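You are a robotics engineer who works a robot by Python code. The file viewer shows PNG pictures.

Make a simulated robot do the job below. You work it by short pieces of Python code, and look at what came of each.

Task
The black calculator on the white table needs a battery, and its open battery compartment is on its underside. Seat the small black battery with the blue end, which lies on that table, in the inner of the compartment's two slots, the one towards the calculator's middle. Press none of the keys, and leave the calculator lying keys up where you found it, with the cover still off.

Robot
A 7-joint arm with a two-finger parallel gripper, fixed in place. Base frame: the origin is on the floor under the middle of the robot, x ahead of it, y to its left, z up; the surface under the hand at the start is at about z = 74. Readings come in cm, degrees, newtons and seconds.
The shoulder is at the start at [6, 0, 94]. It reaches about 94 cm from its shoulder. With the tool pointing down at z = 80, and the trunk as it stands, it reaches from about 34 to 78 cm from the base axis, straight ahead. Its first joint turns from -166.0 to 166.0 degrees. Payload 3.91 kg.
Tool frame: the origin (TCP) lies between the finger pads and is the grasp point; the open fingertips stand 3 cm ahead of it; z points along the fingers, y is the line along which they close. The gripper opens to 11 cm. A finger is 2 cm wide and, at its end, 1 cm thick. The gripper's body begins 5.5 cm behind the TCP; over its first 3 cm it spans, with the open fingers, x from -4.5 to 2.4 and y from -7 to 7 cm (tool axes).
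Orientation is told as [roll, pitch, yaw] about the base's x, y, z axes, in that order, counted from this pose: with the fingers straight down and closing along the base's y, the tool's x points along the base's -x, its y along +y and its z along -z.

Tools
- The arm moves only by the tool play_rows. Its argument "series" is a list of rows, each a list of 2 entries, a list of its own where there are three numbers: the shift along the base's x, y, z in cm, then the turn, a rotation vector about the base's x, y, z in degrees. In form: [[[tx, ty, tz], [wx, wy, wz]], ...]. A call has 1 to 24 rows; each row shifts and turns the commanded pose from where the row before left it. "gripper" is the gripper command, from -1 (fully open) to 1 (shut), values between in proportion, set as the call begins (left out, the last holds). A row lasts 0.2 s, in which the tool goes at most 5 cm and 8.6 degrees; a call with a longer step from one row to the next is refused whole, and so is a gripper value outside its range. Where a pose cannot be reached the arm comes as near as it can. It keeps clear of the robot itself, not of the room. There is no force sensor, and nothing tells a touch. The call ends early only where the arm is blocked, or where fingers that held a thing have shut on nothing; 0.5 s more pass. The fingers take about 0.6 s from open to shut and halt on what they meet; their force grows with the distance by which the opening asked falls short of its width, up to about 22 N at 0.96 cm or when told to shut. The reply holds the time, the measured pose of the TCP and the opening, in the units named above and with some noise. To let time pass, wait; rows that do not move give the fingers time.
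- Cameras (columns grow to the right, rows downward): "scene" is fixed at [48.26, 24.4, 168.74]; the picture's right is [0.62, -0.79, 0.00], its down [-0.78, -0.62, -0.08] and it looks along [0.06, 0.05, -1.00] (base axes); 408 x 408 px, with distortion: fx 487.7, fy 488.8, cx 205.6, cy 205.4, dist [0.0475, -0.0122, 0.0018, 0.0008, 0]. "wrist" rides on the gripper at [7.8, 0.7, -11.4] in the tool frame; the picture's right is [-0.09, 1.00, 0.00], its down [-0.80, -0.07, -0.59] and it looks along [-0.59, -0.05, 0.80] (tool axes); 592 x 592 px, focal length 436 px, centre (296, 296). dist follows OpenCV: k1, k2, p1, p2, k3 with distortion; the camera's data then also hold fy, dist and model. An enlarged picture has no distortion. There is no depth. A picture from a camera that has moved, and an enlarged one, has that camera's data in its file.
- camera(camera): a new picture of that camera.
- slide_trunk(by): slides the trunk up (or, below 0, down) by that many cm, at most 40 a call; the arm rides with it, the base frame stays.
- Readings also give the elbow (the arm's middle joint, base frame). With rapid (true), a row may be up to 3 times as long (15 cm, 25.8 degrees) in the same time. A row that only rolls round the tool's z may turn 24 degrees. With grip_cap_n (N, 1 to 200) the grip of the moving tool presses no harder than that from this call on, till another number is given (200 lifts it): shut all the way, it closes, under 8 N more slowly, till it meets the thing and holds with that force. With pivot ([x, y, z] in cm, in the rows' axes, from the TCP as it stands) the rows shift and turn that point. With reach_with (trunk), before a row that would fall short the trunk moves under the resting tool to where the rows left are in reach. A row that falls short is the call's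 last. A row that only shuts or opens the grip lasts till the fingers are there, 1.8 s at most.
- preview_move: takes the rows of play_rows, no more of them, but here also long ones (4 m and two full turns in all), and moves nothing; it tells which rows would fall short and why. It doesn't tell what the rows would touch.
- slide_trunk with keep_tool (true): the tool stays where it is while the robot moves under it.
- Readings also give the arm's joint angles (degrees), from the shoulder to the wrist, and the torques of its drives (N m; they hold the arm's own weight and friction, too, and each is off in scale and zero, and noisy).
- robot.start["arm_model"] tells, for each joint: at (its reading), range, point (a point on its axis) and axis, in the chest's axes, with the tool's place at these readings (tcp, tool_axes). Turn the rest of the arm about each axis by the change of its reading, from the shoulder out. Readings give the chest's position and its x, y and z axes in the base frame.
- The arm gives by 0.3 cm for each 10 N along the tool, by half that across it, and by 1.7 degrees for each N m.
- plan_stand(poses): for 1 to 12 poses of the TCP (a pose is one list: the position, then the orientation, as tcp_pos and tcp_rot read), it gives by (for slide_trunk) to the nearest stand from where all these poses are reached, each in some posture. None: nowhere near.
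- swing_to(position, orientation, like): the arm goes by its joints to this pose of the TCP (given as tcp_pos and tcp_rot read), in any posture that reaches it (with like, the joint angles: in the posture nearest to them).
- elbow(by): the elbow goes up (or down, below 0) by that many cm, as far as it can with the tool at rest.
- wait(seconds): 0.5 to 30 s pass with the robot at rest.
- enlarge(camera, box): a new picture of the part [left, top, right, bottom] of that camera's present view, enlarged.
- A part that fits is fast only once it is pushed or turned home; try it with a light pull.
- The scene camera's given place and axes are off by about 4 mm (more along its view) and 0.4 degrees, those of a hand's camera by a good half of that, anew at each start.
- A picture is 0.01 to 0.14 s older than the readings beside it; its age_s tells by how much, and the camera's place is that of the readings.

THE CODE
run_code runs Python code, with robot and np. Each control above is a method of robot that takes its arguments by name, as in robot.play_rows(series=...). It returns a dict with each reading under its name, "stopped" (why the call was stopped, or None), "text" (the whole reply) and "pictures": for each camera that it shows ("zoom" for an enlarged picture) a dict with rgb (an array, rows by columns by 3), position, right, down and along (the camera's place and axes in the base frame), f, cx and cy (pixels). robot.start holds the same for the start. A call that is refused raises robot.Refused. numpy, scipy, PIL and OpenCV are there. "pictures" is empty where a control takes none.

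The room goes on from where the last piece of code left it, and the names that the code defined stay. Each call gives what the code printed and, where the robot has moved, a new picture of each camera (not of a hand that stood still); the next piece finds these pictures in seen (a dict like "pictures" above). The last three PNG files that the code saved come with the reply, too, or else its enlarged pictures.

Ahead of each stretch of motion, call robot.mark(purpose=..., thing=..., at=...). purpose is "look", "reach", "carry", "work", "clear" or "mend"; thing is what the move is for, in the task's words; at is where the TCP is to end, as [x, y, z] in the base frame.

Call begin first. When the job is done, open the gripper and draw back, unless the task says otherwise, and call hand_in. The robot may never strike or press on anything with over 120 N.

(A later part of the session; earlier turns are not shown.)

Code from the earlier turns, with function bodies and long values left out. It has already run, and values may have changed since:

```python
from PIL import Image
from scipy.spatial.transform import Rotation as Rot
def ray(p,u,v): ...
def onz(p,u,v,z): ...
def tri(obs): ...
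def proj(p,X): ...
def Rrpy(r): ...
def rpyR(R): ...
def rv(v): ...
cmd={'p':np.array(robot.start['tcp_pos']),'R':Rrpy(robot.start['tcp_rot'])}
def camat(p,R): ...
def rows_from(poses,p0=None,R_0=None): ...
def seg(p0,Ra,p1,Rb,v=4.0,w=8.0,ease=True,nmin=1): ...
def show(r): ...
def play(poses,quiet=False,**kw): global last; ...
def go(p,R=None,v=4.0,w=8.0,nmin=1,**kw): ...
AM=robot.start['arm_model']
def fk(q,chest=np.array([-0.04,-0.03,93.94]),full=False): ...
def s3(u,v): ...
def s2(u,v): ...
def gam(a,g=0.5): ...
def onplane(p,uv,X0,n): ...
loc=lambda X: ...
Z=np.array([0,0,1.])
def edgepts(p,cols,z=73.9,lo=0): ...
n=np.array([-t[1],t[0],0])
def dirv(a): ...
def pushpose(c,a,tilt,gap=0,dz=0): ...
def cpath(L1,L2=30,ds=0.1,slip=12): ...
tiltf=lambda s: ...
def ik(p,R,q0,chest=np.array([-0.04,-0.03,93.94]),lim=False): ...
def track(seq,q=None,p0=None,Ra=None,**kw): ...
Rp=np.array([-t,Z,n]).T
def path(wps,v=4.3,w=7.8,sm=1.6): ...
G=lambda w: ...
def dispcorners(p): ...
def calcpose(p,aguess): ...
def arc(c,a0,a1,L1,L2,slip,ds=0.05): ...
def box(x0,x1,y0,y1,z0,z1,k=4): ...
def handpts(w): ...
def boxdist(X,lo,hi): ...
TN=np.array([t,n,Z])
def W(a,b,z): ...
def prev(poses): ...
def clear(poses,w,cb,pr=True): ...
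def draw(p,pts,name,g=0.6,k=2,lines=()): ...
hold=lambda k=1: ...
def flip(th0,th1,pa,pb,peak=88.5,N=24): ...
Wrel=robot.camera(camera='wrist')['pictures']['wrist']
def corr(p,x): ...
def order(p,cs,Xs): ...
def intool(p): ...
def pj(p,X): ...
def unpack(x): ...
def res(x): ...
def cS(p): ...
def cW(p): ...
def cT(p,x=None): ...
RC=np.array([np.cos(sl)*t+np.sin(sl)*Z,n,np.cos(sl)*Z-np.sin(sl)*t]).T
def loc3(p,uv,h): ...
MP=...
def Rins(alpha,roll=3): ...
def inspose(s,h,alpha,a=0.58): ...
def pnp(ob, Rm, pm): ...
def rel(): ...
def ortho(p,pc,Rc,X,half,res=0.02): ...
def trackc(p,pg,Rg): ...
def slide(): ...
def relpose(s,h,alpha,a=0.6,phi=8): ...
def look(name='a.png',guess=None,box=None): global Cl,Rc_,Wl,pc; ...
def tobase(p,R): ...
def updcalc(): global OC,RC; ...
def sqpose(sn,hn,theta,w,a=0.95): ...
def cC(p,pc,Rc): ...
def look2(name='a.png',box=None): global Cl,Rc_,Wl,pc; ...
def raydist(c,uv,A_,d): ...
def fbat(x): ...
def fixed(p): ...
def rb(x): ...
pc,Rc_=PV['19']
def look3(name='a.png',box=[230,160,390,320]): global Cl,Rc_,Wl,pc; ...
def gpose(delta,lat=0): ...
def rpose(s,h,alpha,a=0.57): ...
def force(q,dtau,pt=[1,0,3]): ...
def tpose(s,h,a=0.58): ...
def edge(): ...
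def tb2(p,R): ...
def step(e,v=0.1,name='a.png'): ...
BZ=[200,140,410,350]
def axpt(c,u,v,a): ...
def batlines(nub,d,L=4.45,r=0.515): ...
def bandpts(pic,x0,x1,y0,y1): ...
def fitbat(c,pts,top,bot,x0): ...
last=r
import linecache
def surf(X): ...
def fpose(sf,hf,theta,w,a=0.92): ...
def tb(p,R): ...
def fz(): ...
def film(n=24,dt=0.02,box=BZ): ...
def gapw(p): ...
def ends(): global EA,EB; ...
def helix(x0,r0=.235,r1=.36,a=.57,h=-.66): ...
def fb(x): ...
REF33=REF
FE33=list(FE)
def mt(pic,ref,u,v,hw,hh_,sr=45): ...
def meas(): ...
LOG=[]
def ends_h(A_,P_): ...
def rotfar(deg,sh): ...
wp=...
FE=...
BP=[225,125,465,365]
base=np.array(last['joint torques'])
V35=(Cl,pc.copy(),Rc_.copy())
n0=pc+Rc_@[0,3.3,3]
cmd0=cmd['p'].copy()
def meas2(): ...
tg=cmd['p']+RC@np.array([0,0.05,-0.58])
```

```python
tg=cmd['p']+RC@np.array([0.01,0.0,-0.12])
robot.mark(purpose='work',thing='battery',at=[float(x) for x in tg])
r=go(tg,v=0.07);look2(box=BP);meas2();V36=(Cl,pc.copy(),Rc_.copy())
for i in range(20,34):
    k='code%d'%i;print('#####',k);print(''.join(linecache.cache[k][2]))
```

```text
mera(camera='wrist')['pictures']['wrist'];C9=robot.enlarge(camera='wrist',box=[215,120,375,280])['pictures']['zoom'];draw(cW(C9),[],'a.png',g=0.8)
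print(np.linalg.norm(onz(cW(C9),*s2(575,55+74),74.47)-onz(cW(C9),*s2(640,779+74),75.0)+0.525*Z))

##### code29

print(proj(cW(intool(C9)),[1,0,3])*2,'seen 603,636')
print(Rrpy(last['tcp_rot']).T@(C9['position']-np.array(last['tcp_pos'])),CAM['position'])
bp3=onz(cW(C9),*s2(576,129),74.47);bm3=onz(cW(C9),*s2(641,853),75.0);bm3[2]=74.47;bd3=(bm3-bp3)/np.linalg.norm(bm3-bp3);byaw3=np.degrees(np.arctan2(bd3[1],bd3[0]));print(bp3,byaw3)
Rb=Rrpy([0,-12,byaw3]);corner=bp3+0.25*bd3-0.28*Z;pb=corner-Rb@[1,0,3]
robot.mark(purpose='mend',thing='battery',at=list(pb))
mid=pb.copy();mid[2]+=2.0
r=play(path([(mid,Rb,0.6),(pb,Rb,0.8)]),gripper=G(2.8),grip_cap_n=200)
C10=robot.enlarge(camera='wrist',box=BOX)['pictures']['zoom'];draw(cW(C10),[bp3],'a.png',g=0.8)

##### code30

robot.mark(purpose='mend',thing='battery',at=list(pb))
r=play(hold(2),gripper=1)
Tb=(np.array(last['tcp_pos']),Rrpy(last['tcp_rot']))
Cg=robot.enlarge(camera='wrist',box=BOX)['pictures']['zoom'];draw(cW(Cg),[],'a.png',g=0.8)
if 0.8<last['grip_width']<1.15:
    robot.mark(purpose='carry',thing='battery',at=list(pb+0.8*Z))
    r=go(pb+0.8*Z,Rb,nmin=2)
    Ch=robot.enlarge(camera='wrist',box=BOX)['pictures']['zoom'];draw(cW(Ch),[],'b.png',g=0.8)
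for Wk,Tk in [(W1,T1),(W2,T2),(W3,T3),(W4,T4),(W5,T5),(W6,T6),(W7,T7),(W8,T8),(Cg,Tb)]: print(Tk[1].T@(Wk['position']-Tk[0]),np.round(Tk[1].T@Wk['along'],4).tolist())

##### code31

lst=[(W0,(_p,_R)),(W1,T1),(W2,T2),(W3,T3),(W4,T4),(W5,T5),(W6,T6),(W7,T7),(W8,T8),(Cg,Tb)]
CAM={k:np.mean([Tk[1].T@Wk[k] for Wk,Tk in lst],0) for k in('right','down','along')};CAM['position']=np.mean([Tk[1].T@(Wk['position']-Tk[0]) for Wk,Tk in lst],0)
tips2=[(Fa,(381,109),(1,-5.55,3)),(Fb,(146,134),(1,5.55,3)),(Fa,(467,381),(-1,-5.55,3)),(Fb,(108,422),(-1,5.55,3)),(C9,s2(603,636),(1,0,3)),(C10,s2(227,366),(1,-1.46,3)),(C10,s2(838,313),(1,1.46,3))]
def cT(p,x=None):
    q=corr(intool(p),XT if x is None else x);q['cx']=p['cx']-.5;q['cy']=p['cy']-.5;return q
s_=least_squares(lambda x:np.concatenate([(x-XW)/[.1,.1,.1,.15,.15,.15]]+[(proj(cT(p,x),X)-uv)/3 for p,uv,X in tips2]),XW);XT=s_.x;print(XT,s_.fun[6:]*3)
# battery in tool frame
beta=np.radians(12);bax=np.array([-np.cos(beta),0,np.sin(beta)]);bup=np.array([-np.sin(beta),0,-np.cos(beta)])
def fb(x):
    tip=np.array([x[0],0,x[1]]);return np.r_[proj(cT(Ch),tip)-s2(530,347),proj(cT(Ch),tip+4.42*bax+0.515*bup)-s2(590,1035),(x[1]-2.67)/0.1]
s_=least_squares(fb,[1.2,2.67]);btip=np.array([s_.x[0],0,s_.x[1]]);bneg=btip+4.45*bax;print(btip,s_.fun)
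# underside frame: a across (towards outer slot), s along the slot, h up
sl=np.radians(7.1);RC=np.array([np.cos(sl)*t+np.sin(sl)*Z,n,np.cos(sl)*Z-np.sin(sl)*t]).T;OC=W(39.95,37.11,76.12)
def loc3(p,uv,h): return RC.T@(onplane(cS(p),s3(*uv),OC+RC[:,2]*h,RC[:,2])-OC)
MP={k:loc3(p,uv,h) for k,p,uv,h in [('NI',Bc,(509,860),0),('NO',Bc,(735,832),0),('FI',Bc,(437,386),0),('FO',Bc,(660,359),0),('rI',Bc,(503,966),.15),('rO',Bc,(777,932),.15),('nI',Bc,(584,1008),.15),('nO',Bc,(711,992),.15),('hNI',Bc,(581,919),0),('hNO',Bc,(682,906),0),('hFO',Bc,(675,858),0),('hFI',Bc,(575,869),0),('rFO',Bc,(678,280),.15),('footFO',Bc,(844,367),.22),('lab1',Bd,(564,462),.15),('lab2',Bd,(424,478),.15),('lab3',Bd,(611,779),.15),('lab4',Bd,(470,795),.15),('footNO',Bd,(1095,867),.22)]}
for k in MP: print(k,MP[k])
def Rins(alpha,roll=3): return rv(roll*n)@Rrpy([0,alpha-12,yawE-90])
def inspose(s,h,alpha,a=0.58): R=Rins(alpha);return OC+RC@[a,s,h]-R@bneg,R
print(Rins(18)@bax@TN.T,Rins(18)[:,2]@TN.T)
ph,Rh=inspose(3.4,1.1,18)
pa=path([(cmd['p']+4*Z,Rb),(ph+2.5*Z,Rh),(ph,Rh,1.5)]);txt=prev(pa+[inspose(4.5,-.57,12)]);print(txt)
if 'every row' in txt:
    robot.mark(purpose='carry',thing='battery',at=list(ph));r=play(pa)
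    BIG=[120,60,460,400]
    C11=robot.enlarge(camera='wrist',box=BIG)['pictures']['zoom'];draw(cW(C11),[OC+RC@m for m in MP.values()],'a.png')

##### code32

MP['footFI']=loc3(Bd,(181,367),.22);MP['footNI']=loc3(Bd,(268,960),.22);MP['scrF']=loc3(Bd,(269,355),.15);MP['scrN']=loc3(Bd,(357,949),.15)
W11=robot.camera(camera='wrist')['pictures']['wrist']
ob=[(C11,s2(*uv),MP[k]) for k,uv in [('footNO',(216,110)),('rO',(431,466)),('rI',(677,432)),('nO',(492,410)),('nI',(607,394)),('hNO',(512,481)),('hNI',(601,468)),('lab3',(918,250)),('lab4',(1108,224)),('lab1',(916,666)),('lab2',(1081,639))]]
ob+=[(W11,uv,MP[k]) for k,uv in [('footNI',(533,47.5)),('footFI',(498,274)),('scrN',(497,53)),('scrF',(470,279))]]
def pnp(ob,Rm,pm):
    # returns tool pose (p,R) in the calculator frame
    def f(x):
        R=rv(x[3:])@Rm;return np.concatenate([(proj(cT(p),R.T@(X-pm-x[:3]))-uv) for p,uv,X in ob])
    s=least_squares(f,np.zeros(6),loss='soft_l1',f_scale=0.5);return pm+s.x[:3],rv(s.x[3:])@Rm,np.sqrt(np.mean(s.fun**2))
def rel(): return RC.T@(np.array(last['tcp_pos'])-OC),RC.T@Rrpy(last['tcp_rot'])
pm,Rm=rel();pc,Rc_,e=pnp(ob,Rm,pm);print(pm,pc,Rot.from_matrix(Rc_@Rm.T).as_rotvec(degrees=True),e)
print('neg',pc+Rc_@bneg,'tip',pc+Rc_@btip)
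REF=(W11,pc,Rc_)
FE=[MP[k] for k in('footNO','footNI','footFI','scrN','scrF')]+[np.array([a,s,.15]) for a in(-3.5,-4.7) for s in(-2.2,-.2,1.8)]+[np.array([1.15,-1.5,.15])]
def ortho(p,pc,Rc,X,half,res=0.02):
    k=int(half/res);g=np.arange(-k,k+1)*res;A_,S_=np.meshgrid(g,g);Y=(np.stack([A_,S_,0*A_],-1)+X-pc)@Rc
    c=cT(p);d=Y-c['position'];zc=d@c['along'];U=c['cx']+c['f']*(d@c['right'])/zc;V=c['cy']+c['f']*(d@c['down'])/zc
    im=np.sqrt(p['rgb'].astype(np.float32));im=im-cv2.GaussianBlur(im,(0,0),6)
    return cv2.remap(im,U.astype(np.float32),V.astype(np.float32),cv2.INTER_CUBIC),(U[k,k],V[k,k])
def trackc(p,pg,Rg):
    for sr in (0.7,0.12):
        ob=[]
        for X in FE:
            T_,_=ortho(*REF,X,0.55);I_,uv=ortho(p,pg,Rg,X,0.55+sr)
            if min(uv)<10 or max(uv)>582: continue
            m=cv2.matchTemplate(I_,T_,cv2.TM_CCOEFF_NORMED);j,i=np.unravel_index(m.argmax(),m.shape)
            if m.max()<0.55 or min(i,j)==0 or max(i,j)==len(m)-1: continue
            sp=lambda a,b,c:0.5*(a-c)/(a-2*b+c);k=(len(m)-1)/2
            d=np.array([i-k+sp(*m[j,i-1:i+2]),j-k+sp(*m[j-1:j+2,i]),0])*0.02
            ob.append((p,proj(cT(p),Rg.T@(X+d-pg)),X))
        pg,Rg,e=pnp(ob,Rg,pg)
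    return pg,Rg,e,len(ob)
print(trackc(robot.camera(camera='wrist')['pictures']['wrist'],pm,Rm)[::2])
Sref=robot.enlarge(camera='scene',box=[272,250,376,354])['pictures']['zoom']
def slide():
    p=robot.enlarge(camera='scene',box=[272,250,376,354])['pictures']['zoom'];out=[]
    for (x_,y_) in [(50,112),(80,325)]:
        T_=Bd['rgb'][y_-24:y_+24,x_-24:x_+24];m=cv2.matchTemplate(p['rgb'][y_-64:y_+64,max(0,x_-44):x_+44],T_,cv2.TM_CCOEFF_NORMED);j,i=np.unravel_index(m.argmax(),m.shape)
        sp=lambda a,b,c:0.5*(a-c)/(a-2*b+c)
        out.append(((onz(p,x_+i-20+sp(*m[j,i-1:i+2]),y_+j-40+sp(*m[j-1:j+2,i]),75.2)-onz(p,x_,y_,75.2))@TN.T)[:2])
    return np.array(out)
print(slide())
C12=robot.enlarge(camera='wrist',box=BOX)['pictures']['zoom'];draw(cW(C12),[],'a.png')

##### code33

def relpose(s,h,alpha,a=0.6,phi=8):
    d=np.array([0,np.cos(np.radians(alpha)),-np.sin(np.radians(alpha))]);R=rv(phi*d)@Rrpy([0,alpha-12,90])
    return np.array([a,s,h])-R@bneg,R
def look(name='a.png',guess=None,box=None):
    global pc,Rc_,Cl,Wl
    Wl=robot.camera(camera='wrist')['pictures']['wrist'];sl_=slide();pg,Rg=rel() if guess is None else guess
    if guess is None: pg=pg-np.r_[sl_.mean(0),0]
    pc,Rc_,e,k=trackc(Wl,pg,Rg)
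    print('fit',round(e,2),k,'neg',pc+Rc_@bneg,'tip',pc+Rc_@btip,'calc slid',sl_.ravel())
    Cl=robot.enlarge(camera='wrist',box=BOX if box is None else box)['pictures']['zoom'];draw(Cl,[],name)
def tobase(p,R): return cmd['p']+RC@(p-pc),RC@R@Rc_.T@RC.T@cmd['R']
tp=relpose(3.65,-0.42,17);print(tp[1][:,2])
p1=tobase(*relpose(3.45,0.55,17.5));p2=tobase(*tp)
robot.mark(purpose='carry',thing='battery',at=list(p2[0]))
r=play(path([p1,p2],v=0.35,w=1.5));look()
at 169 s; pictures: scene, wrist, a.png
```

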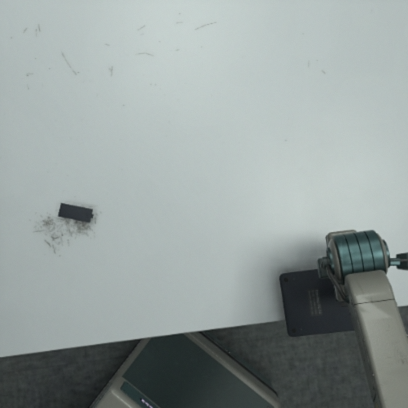

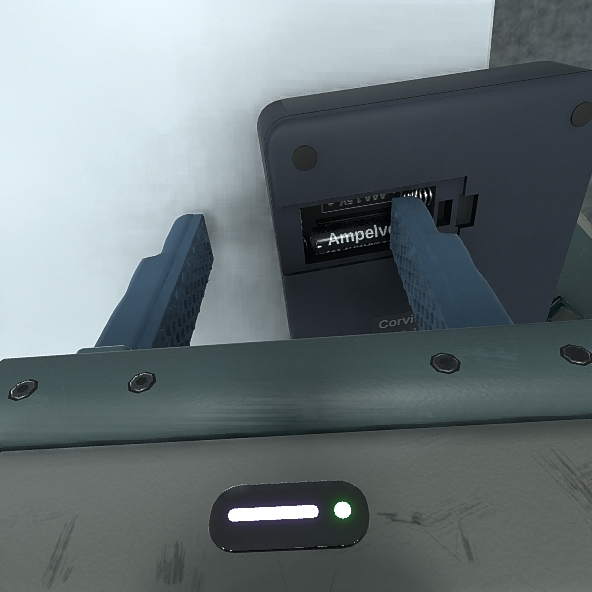

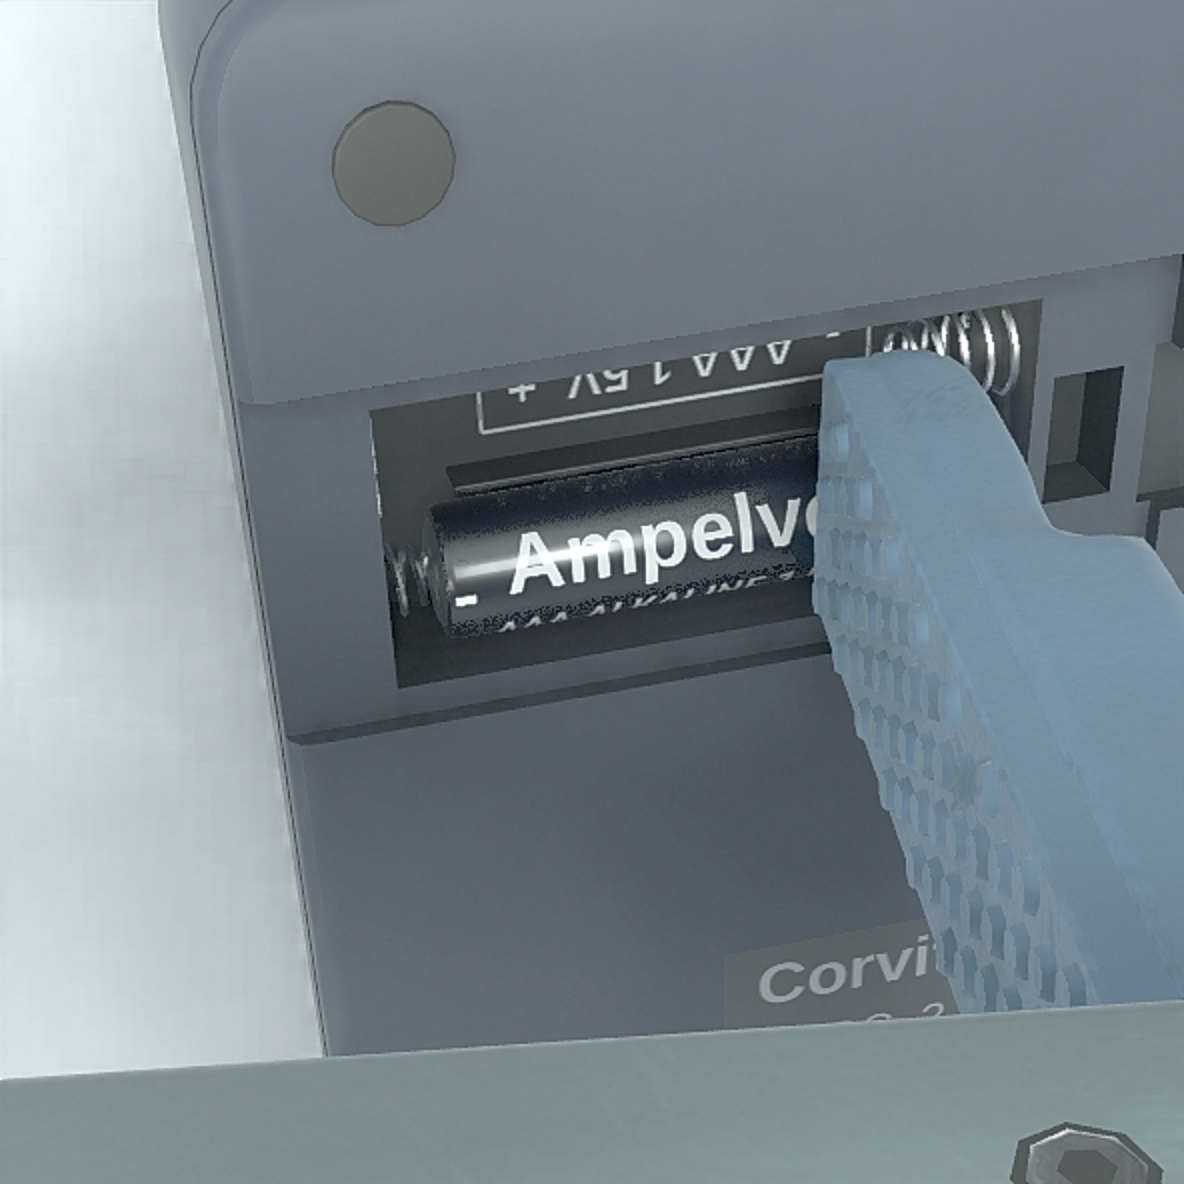

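```python
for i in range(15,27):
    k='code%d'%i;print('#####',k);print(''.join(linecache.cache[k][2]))
show(last);pc,Rc_,e,k=trackc(Wl,*rel());print('near',pc+Rc_@[0,3.3,3]);meas2()
```

```text
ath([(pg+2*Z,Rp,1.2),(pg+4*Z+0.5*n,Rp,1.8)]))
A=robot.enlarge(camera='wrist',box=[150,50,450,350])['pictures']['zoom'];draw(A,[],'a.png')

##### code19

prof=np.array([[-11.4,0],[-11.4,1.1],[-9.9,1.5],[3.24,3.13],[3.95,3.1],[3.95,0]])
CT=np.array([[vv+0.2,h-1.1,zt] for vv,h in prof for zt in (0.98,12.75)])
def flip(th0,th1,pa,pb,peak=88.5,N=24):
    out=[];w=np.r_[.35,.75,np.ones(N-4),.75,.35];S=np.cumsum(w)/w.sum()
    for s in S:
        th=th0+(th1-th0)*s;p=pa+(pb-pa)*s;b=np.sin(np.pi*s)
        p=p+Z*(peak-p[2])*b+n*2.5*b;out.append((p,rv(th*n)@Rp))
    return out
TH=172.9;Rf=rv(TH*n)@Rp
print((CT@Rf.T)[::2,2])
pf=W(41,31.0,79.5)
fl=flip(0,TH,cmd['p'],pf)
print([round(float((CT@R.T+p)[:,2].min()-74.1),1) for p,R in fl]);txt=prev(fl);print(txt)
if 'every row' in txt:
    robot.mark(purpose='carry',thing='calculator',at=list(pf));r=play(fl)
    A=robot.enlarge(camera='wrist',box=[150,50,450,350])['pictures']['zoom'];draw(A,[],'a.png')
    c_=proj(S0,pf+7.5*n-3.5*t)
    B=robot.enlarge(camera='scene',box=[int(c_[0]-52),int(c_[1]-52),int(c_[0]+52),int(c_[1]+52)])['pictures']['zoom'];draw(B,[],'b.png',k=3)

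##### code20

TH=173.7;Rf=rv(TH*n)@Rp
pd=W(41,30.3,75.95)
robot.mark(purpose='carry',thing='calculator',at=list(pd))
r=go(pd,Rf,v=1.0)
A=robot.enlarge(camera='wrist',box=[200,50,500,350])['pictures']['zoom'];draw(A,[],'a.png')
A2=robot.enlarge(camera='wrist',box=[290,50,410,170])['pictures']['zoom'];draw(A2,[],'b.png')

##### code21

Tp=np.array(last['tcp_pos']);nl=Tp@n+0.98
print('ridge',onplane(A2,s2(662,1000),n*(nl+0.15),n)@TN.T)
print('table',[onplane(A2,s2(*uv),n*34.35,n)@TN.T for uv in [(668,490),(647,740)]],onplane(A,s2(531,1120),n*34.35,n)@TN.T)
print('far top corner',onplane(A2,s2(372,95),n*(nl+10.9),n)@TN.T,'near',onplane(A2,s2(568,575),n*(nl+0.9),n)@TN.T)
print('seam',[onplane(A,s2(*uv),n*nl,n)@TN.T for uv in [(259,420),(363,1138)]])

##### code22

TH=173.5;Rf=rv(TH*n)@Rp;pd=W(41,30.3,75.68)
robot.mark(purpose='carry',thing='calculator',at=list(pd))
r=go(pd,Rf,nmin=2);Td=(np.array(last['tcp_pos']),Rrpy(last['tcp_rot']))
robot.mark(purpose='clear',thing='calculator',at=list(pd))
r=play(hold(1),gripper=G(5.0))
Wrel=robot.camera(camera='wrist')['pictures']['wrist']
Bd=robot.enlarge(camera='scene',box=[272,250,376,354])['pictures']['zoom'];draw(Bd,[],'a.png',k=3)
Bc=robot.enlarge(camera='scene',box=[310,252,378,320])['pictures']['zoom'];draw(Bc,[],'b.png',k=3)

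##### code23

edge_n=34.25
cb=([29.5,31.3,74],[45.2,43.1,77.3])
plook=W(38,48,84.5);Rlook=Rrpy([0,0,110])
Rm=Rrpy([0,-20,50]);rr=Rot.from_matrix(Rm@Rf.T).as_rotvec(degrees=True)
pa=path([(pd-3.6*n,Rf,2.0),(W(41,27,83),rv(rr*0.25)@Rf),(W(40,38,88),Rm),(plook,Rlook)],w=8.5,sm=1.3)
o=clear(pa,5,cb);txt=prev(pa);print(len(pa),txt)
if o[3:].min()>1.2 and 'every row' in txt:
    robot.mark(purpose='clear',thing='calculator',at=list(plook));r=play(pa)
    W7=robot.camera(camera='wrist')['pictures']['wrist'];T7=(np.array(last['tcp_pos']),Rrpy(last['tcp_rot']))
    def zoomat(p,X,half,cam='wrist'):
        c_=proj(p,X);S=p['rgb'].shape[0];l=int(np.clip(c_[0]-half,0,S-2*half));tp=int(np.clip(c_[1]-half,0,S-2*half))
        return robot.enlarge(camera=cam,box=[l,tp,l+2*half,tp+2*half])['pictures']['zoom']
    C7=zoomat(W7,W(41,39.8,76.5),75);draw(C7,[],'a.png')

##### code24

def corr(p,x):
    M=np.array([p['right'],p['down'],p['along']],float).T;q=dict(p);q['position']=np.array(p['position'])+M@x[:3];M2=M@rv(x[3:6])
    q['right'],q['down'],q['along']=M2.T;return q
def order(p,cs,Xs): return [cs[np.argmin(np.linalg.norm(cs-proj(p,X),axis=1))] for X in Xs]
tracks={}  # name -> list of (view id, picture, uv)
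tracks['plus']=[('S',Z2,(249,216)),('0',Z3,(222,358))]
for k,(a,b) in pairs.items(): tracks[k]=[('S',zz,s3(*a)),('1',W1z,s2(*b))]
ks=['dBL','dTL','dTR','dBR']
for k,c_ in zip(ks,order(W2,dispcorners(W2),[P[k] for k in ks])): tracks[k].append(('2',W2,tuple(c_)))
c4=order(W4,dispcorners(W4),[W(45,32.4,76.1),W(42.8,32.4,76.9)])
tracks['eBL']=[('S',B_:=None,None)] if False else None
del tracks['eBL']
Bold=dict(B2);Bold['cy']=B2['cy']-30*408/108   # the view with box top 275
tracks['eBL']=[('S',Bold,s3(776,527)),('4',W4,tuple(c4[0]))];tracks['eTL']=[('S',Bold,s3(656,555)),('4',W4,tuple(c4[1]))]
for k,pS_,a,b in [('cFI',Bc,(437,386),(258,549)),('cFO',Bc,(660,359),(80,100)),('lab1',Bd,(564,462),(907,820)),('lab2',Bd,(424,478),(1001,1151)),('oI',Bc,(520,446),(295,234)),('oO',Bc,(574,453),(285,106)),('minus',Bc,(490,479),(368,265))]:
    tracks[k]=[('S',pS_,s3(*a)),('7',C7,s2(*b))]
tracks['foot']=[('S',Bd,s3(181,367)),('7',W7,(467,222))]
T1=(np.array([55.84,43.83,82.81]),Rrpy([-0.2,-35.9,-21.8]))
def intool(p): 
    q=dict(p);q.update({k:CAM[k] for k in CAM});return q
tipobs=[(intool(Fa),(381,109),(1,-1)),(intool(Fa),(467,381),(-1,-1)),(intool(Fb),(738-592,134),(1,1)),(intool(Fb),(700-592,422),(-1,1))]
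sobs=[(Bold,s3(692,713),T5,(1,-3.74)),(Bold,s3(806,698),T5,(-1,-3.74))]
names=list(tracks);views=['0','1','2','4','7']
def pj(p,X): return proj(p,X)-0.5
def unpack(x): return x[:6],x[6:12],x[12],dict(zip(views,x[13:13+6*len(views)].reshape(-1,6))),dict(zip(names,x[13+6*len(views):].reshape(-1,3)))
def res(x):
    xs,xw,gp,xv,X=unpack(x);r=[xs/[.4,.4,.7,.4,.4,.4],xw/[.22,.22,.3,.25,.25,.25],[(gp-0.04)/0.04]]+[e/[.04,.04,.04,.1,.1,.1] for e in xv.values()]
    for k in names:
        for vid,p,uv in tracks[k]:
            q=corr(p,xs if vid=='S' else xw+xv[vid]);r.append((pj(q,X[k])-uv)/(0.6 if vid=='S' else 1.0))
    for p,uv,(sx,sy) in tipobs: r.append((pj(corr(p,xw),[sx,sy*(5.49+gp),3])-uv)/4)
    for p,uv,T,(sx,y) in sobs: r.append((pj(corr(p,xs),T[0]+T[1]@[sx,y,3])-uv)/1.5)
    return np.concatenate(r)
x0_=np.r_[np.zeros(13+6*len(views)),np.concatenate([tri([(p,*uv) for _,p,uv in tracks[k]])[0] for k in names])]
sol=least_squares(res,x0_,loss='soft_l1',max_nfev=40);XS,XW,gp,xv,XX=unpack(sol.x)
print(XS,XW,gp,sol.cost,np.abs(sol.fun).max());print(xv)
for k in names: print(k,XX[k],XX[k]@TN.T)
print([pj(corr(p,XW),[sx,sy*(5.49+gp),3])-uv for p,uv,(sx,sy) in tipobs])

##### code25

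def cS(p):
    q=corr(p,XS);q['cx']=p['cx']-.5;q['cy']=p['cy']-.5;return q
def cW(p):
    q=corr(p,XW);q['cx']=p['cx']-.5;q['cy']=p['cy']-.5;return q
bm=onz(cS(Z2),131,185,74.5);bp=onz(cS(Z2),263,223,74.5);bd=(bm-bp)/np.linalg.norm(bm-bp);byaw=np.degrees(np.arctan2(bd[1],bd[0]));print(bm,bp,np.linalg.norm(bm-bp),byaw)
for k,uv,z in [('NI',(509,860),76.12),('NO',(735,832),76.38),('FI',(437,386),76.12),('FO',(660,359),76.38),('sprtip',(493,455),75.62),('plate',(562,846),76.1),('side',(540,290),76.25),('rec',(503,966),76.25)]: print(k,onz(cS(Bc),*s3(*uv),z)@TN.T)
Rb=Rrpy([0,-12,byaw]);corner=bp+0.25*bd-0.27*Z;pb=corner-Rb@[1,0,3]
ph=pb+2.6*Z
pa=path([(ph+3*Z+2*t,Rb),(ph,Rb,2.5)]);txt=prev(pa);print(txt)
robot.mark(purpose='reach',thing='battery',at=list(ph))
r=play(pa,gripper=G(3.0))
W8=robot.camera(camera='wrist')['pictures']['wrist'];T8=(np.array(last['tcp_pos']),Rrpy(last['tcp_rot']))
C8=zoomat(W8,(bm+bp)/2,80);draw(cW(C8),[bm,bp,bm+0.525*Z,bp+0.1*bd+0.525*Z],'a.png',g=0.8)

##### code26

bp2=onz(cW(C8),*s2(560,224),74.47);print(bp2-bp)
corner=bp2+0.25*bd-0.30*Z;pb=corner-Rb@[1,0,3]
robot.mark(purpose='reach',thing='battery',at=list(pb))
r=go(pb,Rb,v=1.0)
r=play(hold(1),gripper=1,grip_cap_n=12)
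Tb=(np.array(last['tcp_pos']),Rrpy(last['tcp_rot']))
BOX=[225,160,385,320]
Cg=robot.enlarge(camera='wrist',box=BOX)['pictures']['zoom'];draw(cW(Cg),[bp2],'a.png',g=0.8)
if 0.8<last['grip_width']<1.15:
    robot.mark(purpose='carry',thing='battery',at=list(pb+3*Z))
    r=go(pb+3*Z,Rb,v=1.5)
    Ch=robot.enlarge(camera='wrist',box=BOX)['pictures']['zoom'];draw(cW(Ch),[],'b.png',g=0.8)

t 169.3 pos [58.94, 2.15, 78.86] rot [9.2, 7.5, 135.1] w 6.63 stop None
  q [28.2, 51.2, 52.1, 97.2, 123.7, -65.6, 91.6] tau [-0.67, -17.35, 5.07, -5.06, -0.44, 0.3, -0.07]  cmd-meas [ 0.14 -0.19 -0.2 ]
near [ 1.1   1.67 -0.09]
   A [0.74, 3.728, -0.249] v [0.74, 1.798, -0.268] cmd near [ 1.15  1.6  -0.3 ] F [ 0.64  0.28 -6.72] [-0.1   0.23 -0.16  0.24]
at 169 s; pictures: 588_zoom.png
```

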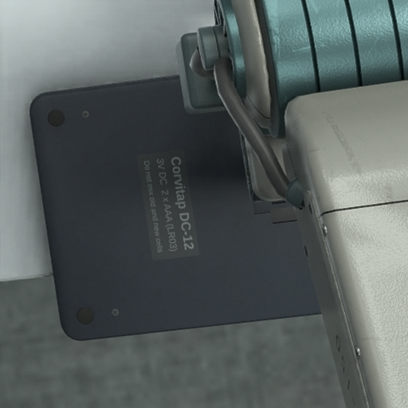

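```python
tg=cmd['p']+RC@np.array([0,-1.4,2.6])
robot.mark(purpose='clear',thing='battery',at=[float(x) for x in tg])
r=play(path([(cmd['p']+RC@np.array([0,0,0.9]),cmd['R'],0.5),(tg,cmd['R'],1.3)],sm=1.2))
REF=REF33;FE=FE33;look2(box=[195,110,405,320]);V37=(Cl,pc.copy(),Rc_.copy());updcalc()
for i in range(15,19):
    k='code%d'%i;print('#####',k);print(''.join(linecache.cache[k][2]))
print(RC.T@TN.T)
```

```text
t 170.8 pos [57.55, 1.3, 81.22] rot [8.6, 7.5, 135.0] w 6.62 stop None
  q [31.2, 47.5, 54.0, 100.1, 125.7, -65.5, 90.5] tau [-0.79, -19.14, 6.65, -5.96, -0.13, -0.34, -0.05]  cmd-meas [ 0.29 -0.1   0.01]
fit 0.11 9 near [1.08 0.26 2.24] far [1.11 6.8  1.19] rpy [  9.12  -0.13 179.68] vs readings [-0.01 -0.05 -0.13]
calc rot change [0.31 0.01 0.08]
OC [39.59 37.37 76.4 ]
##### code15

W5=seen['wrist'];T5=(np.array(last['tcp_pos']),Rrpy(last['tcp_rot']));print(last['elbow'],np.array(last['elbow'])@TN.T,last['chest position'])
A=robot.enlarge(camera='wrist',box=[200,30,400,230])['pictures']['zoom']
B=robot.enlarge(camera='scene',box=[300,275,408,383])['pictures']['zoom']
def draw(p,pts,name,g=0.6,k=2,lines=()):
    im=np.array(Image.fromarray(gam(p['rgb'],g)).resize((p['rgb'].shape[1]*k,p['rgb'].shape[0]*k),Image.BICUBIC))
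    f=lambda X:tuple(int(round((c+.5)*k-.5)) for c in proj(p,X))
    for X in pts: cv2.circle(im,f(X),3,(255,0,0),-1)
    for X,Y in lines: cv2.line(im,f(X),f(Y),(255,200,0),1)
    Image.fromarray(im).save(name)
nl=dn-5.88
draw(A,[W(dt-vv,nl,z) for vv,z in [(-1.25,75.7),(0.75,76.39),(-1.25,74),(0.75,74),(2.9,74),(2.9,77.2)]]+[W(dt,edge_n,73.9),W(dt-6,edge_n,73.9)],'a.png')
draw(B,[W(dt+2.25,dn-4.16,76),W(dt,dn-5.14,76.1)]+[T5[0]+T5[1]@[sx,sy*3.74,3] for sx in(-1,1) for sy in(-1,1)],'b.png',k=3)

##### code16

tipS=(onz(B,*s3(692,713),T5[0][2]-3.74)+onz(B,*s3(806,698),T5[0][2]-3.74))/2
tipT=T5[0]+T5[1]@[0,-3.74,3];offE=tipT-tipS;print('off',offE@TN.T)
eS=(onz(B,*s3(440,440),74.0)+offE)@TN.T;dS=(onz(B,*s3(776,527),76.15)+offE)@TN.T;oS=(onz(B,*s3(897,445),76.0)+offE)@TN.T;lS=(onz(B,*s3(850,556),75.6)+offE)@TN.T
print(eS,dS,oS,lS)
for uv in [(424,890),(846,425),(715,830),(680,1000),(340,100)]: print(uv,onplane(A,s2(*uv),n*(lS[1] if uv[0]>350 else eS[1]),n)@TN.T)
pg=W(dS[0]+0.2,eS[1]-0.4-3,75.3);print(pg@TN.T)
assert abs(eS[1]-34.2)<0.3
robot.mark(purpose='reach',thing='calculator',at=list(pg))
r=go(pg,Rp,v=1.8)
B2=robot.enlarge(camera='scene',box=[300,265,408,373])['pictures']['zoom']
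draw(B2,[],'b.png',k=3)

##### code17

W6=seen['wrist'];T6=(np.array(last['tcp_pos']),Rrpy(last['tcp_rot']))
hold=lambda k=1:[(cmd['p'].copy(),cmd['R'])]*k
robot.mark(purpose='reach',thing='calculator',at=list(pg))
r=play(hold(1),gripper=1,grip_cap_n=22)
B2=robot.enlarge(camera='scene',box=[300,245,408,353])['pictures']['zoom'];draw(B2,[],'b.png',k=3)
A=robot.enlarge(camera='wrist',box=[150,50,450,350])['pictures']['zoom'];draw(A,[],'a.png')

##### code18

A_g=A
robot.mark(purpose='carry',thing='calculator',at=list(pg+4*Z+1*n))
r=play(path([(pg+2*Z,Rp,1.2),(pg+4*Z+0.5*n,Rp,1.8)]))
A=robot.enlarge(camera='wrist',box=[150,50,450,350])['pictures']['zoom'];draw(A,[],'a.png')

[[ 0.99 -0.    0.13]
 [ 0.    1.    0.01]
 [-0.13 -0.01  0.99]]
at 171 s; pictures: scene, wrist, a.png
```

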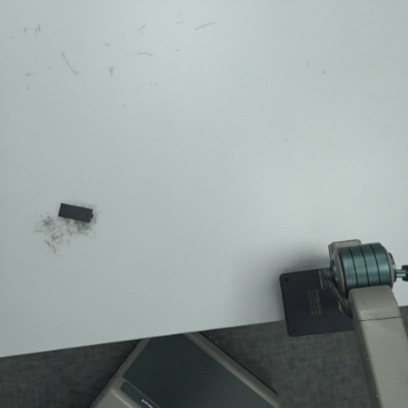

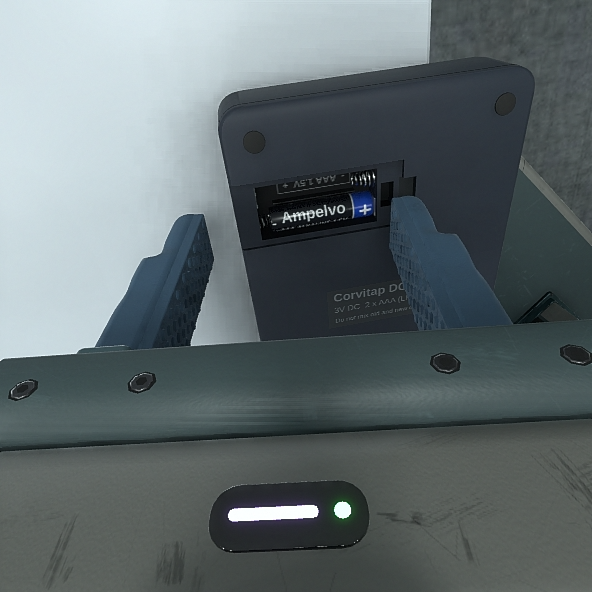

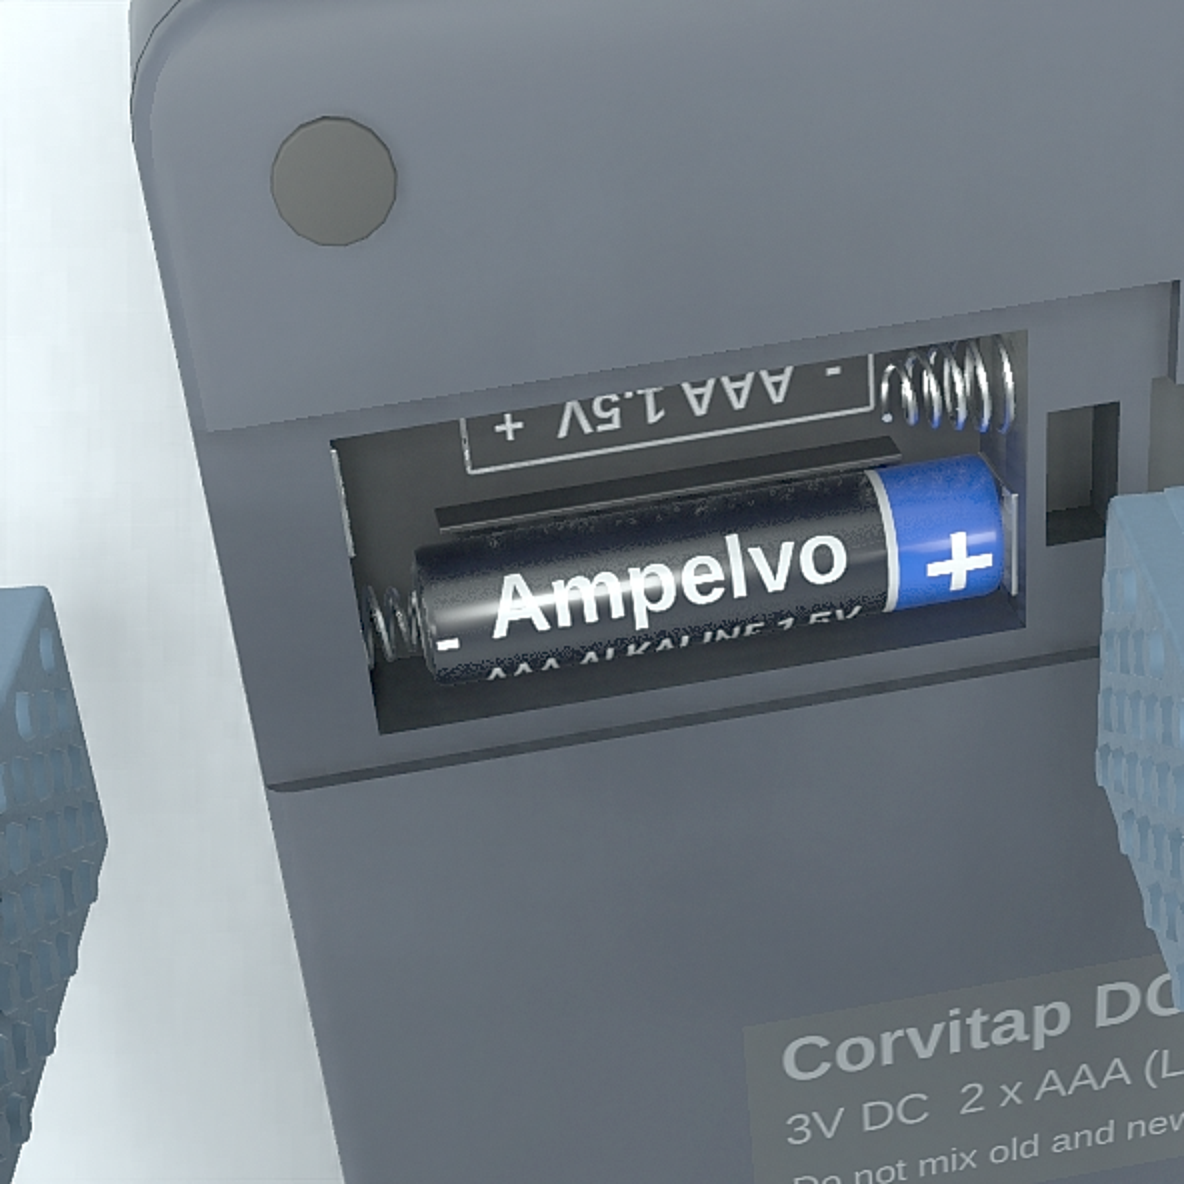

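```python
c37=cC(*V37)
for a in (.53,.57,.61): print(a,axpt(c37,440,615.5,a),axpt(c37,970,527.5,a))
edge_n=34.25;TH=173.5;Rf=rv(TH*n)@Rp
cb=([29.2,31.4,74],[45.2,43.5,77.4])
pd2=W(41-0.15,30.3+0.25,75.68)
Rm=Rrpy([0,-20,50]);rr=Rot.from_matrix(Rm@Rf.T).as_rotvec(degrees=True)
pa=path([(W(40,36,87),Rm),(W(41,26,83),rv(rr*0.25)@Rf),(pd2-4.6*n,Rf)],w=8.4,sm=1.3)
o=clear(pa,5.2,cb);txt=prev(pa+[(pd2,Rf)]);print(len(pa),txt)
fl=flip(TH,0,pd2+4*Z,W(45,31,79.5))
track(pa[3::4]+[pa[-1],(pd2,Rf)]+fl[5::6]);print(prev(pa[3::4]+[pa[-1],(pd2,Rf)]+fl[2::3]))
```

```text
0.53 [ 0.53  4.29 -0.69] [ 0.53  0.2  -0.75]
0.57 [ 0.57  4.29 -0.61] [ 0.57  0.22 -0.67]
0.61 [ 0.61  4.3  -0.53] [ 0.61  0.25 -0.59]
[[3.9 4.6 5.3 5.9 6.6 7.  7.4 7.9 8.4 9.  9.5 9.6 8.9 8.2 7.7 7.3 7.1 7.  7.1 7.3 7.5 7.4 6.4 5.6 5.3 5.3]
 [0.6 1.2 1.8 2.4 3.1 3.5 3.9 4.4 4.9 5.5 6.  6.1 5.4 4.7 4.  3.4 2.8 2.6 2.6 2.7 3.  3.2 2.8 2.6 2.5 2.6]]
26 every row is in reach
1 [ 28.  37.  40. 102. 149. -54.  96.] 0.0
2 [ 28.  29.  29. 108. 174. -44. 103.] 0.0
3 [ 30.  21.  23. 117. 198. -33. 105.] 0.0
4 [ 75.  33.  66. 134. 202.  -1.  64.] 0.0
5 [ 95.  65.  74. 140. 167.  10.  45.] 0.0
6 [106. 104.  74. 131. 146. -14.  12.] 0.0
7 [108. 115.  73. 124. 147. -26.  -3.] 0.0
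8 [100. 115.  73. 124. 149. -19.  -4.] 0.0
9 [ 95. 106.  85. 127. 141. -14. -23.] 0.0
10 [ 92. 105.  90. 126. 132. -15. -57.] 0.0
11 [  93.  112.   90.  123.  128.  -21. -105.] 0.0
12 [  97.  122.   87.  119.  126.  -29. -153.] 0.0
every row is in reach
at 171 s; pictures: scene, wrist
```

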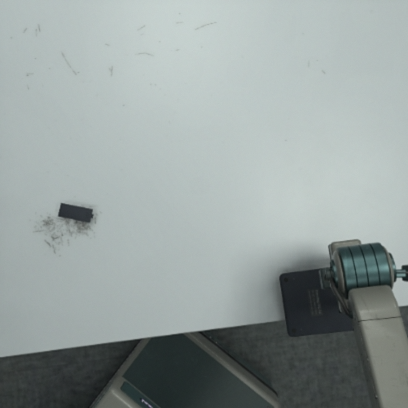

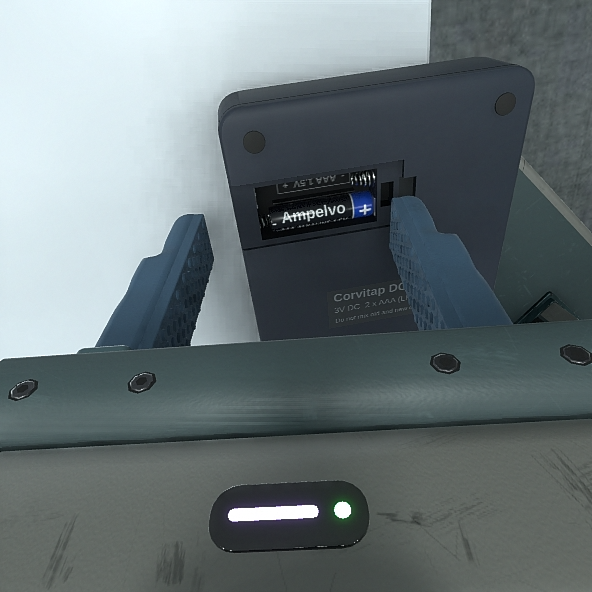

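```python
print(AM['range'])
rr=Rot.from_matrix(Rf@cmd['R'].T).as_rotvec(degrees=True);print(rr@TN.T,cmd['p']@TN.T)
pa=path([(W(40.5,33,83.5),rv(rr*0.3)@cmd['R']),(W(40.8,26.2,81),rv(rr*0.7)@cmd['R']),(pd2-4.6*n,Rf)],w=8.4,sm=1.5)
o=clear(pa,6.6,cb);txt=prev(pa+[(pd2,Rf)]);print(len(pa),txt)
q=np.array(last['joint angles']);p0,Ra=cmd['p'],cmd['R']
for i,(p,R) in enumerate(pa+[(pd2,Rf)]+fl[2::3]+[(W(45,31,75.3),Rp)]):
    for a,A in seg(p0,Ra,p,R,10,20,ease=False): q,e=ik(a,A,q,lim=True)
    pts=fk(q,full=True)[2];print(i,np.round(q),round(e,2),'elbow',np.array(pts[3])@TN.T,'wrist',np.array(pts[5])@TN.T);p0,Ra=p,R
print(prev(pa[1::2]+[pa[-1],(pd2,Rf)]+fl[2::3]+[(W(45,31,75.3),Rp)]))
```

```text
[[-164.0, 164.0], [-84.0, 118.0], [-147.0, 147.0], [2.0, 147.0], [-164.0, 164.0], [-115.0, 115.0], [-172.0, 172.0]]
[98.06  0.7  12.13] [40.34 41.47 81.23]
[[3.9 4.9 5.1 5.8 6.3 6.3 6.5 6.8 7.2 7.1 6.3 5.8 5.4 5.3]
 [0.6 1.4 1.4 1.6 1.8 1.9 2.4 3.1 3.8 3.9 3.4 3.  2.8 2.8]]
14 every row is in reach
0 [ 29.  42.  47. 102. 132. -58.  86.] 0.0 elbow [ 30.02  14.25 120.28] wrist [ 37.7   43.09 101.61]
1 [ 31.  36.  43. 109. 138. -46.  80.] 0.0 elbow [ 27.47  12.19 123.2 ] wrist [ 37.74  38.58 102.28]
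2 [ 37.  30.  41. 116. 146. -34.  70.] 0.0 elbow [ 25.31   9.65 125.35] wrist [ 37.82  33.48 102.66]
3 [ 46.  27.  45. 122. 155. -24.  58.] 0.0 elbow [ 24.21   6.26 126.45] wrist [ 37.97  28.21 102.62]
4 [ 58.  29.  52. 126. 162. -16.  46.] 0.0 elbow [ 24.83   2.15 126.07] wrist [ 38.16  23.75 101.68]
5 [ 70.  35.  60. 130. 164. -11.  38.] 0.0 elbow [ 26.66  -2.77 124.11] wrist [38.41 19.89 99.86]
6 [ 79.  43.  66. 132. 162.  -7.  32.] 0.0 elbow [ 28.5   -8.37 120.69] wrist [38.69 16.26 97.69]
7 [ 87.  53.  70. 134. 160.  -5.  26.] 0.0 elbow [ 29.71 -14.09 115.84] wrist [39.01 12.89 95.23]
8 [ 93.  64.  72. 134. 158.  -6.  19.] 0.0 elbow [ 29.91 -19.37 109.71] wrist [39.35  9.84 92.48]
9 [ 97.  75.  73. 133. 156.  -8.  13.] 0.0 elbow [ 29.54 -23.18 102.53] wrist [39.7   7.73 89.08]
10 [101.  88.  72. 131. 155. -11.   5.] 0.0 elbow [ 28.52 -25.36  94.29] wrist [40.06  6.53 84.85]
11 [104.  99.  72. 129. 155. -16.  -3.] 0.0 elbow [ 26.59 -25.99  86.73] wrist [40.42  5.8  80.69]
12 [106. 108.  71. 125. 158. -22. -11.] 0.0 elbow [ 24.51 -25.5   80.91] wrist [40.74  5.49 76.95]
13 [107. 110.  71. 124. 160. -24. -15.] 0.0 elbow [ 23.98 -25.21  79.52] wrist [40.85  5.45 75.68]
14 [ 99. 111.  71. 124. 162. -17. -17.] 0.0 elbow [ 27.53 -22.34  79.24] wrist [40.85 10.05 75.68]
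15 [ 97. 105.  79. 127. 160. -13. -22.] 0.0 elbow [ 29.62 -22.38  83.34] wrist [41.24 10.82 82.25]
16 [ 94. 103.  83. 127. 155. -12. -36.] 0.0 elbow [ 30.97 -21.69  85.09] wrist [41.8  11.81 85.49]
17 [ 93. 101.  86. 127. 150. -12. -51.] 0.0 elbow [ 31.87 -21.07  86.14] wrist [42.36 12.49 87.71]
18 [ 92. 102.  88. 126. 145. -13. -68.] 0.0 elbow [ 32.19 -20.65  85.94] wrist [42.92 12.78 88.5 ]
19 [ 92. 105.  88. 125. 140. -15. -89.] 0.0 elbow [ 31.87 -20.44  84.33] wrist [43.48 12.61 87.7 ]
20 [  93.  109.   88.  123.  137.  -18. -113.] 0.0 elbow [ 30.83 -20.35  81.57] wrist [44.04 12.05 85.46]
21 [  95.  114.   86.  121.  135.  -22. -140.] 0.0 elbow [ 29.19 -20.23  78.34] wrist [44.6  11.19 82.14]
22 [  97.  118.   85.  119.  134.  -26. -159.] 0.0 elbow [ 27.71 -19.95  75.82] wrist [45.   10.5  79.49]
23 [  97.  118.   79.  116.  143.  -25. -172.] 0.16 elbow [ 27.39 -19.99  75.47] wrist [44.97 10.51 75.46]
every row is in reach
at 171 s; pictures: scene, wrist
```

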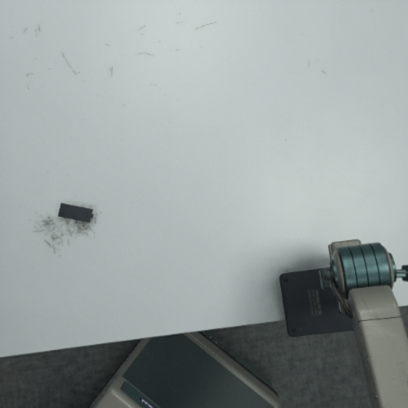

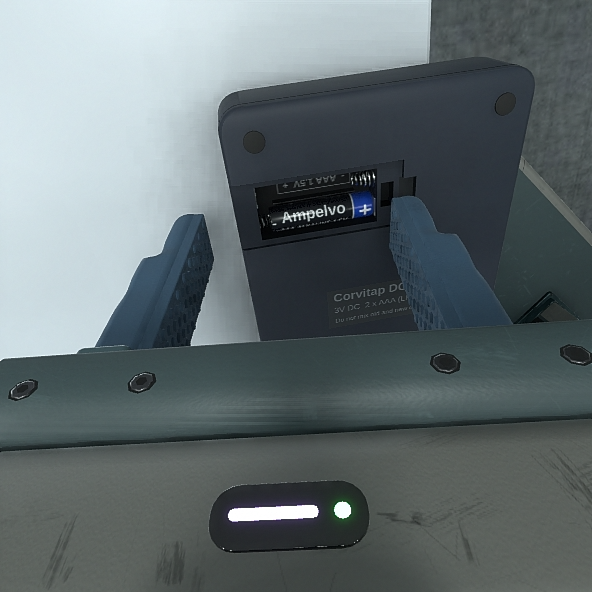

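```python
robot.mark(purpose='reach',thing='calculator',at=[float(x) for x in pd2])
pa=path([(cmd['p']+1.2*Z-1.5*n,rv(rr*0.04)@cmd['R'],2.5),(W(40.5,33,84),rv(rr*0.3)@cmd['R']),(W(40.8,26.2,81),rv(rr*0.7)@cmd['R']),(pd2-4.4*n,Rf)],w=8.4,sm=1.5)
o=clear(pa,5.2,cb);txt=prev(pa+[(pd2,Rf)]);print(txt)
if o[1:].min()>1.2 and 'every row' in txt:
    r=play(pa,gripper=G(5.2));print(last['elbow'],last['chest position'])
    Se=robot.enlarge(camera='scene',box=[272,250,376,354])['pictures']['zoom'];draw(Se,[],'a.png',k=3)
    Sf=robot.enlarge(camera='scene',box=[310,252,378,320])['pictures']['zoom'];draw(Sf,[],'b.png',k=3)
    Wn=robot.camera(camera='wrist')['pictures']['wrist'];Image.fromarray(np.hstack([gam(Wrel['rgb'],.6),gam(Wn['rgb'],.6)])).resize((1776,888),Image.BICUBIC).save('w.png')
```

```text
[[4.2 5.5 5.8 6.2 6.6 6.5 6.5 6.7 7.1 7.  6.2 5.6 5.2 5.1]
 [0.8 2.  2.2 2.3 2.3 2.  2.  2.6 3.4 3.6 3.2 2.7 2.4 2.4]]
every row is in reach
t 174.0 pos [47.39, -10.02, 75.64] rot [-89.9, 6.4, 135.5] w 5.21 stop None
  q [109.1, 118.1, 74.3, 124.3, 140.6, -27.7, 2.3] tau [-0.43, -13.31, 9.14, 4.58, 0.35, 0.01, 0.01]  cmd-meas [ 0.06 -0.05  0.04]
[-1.34, -32.26, 74.97] [-0.05, -0.02, 93.87]
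at 174 s; pictures: scene, wrist, a.png, b.png, w.png
```

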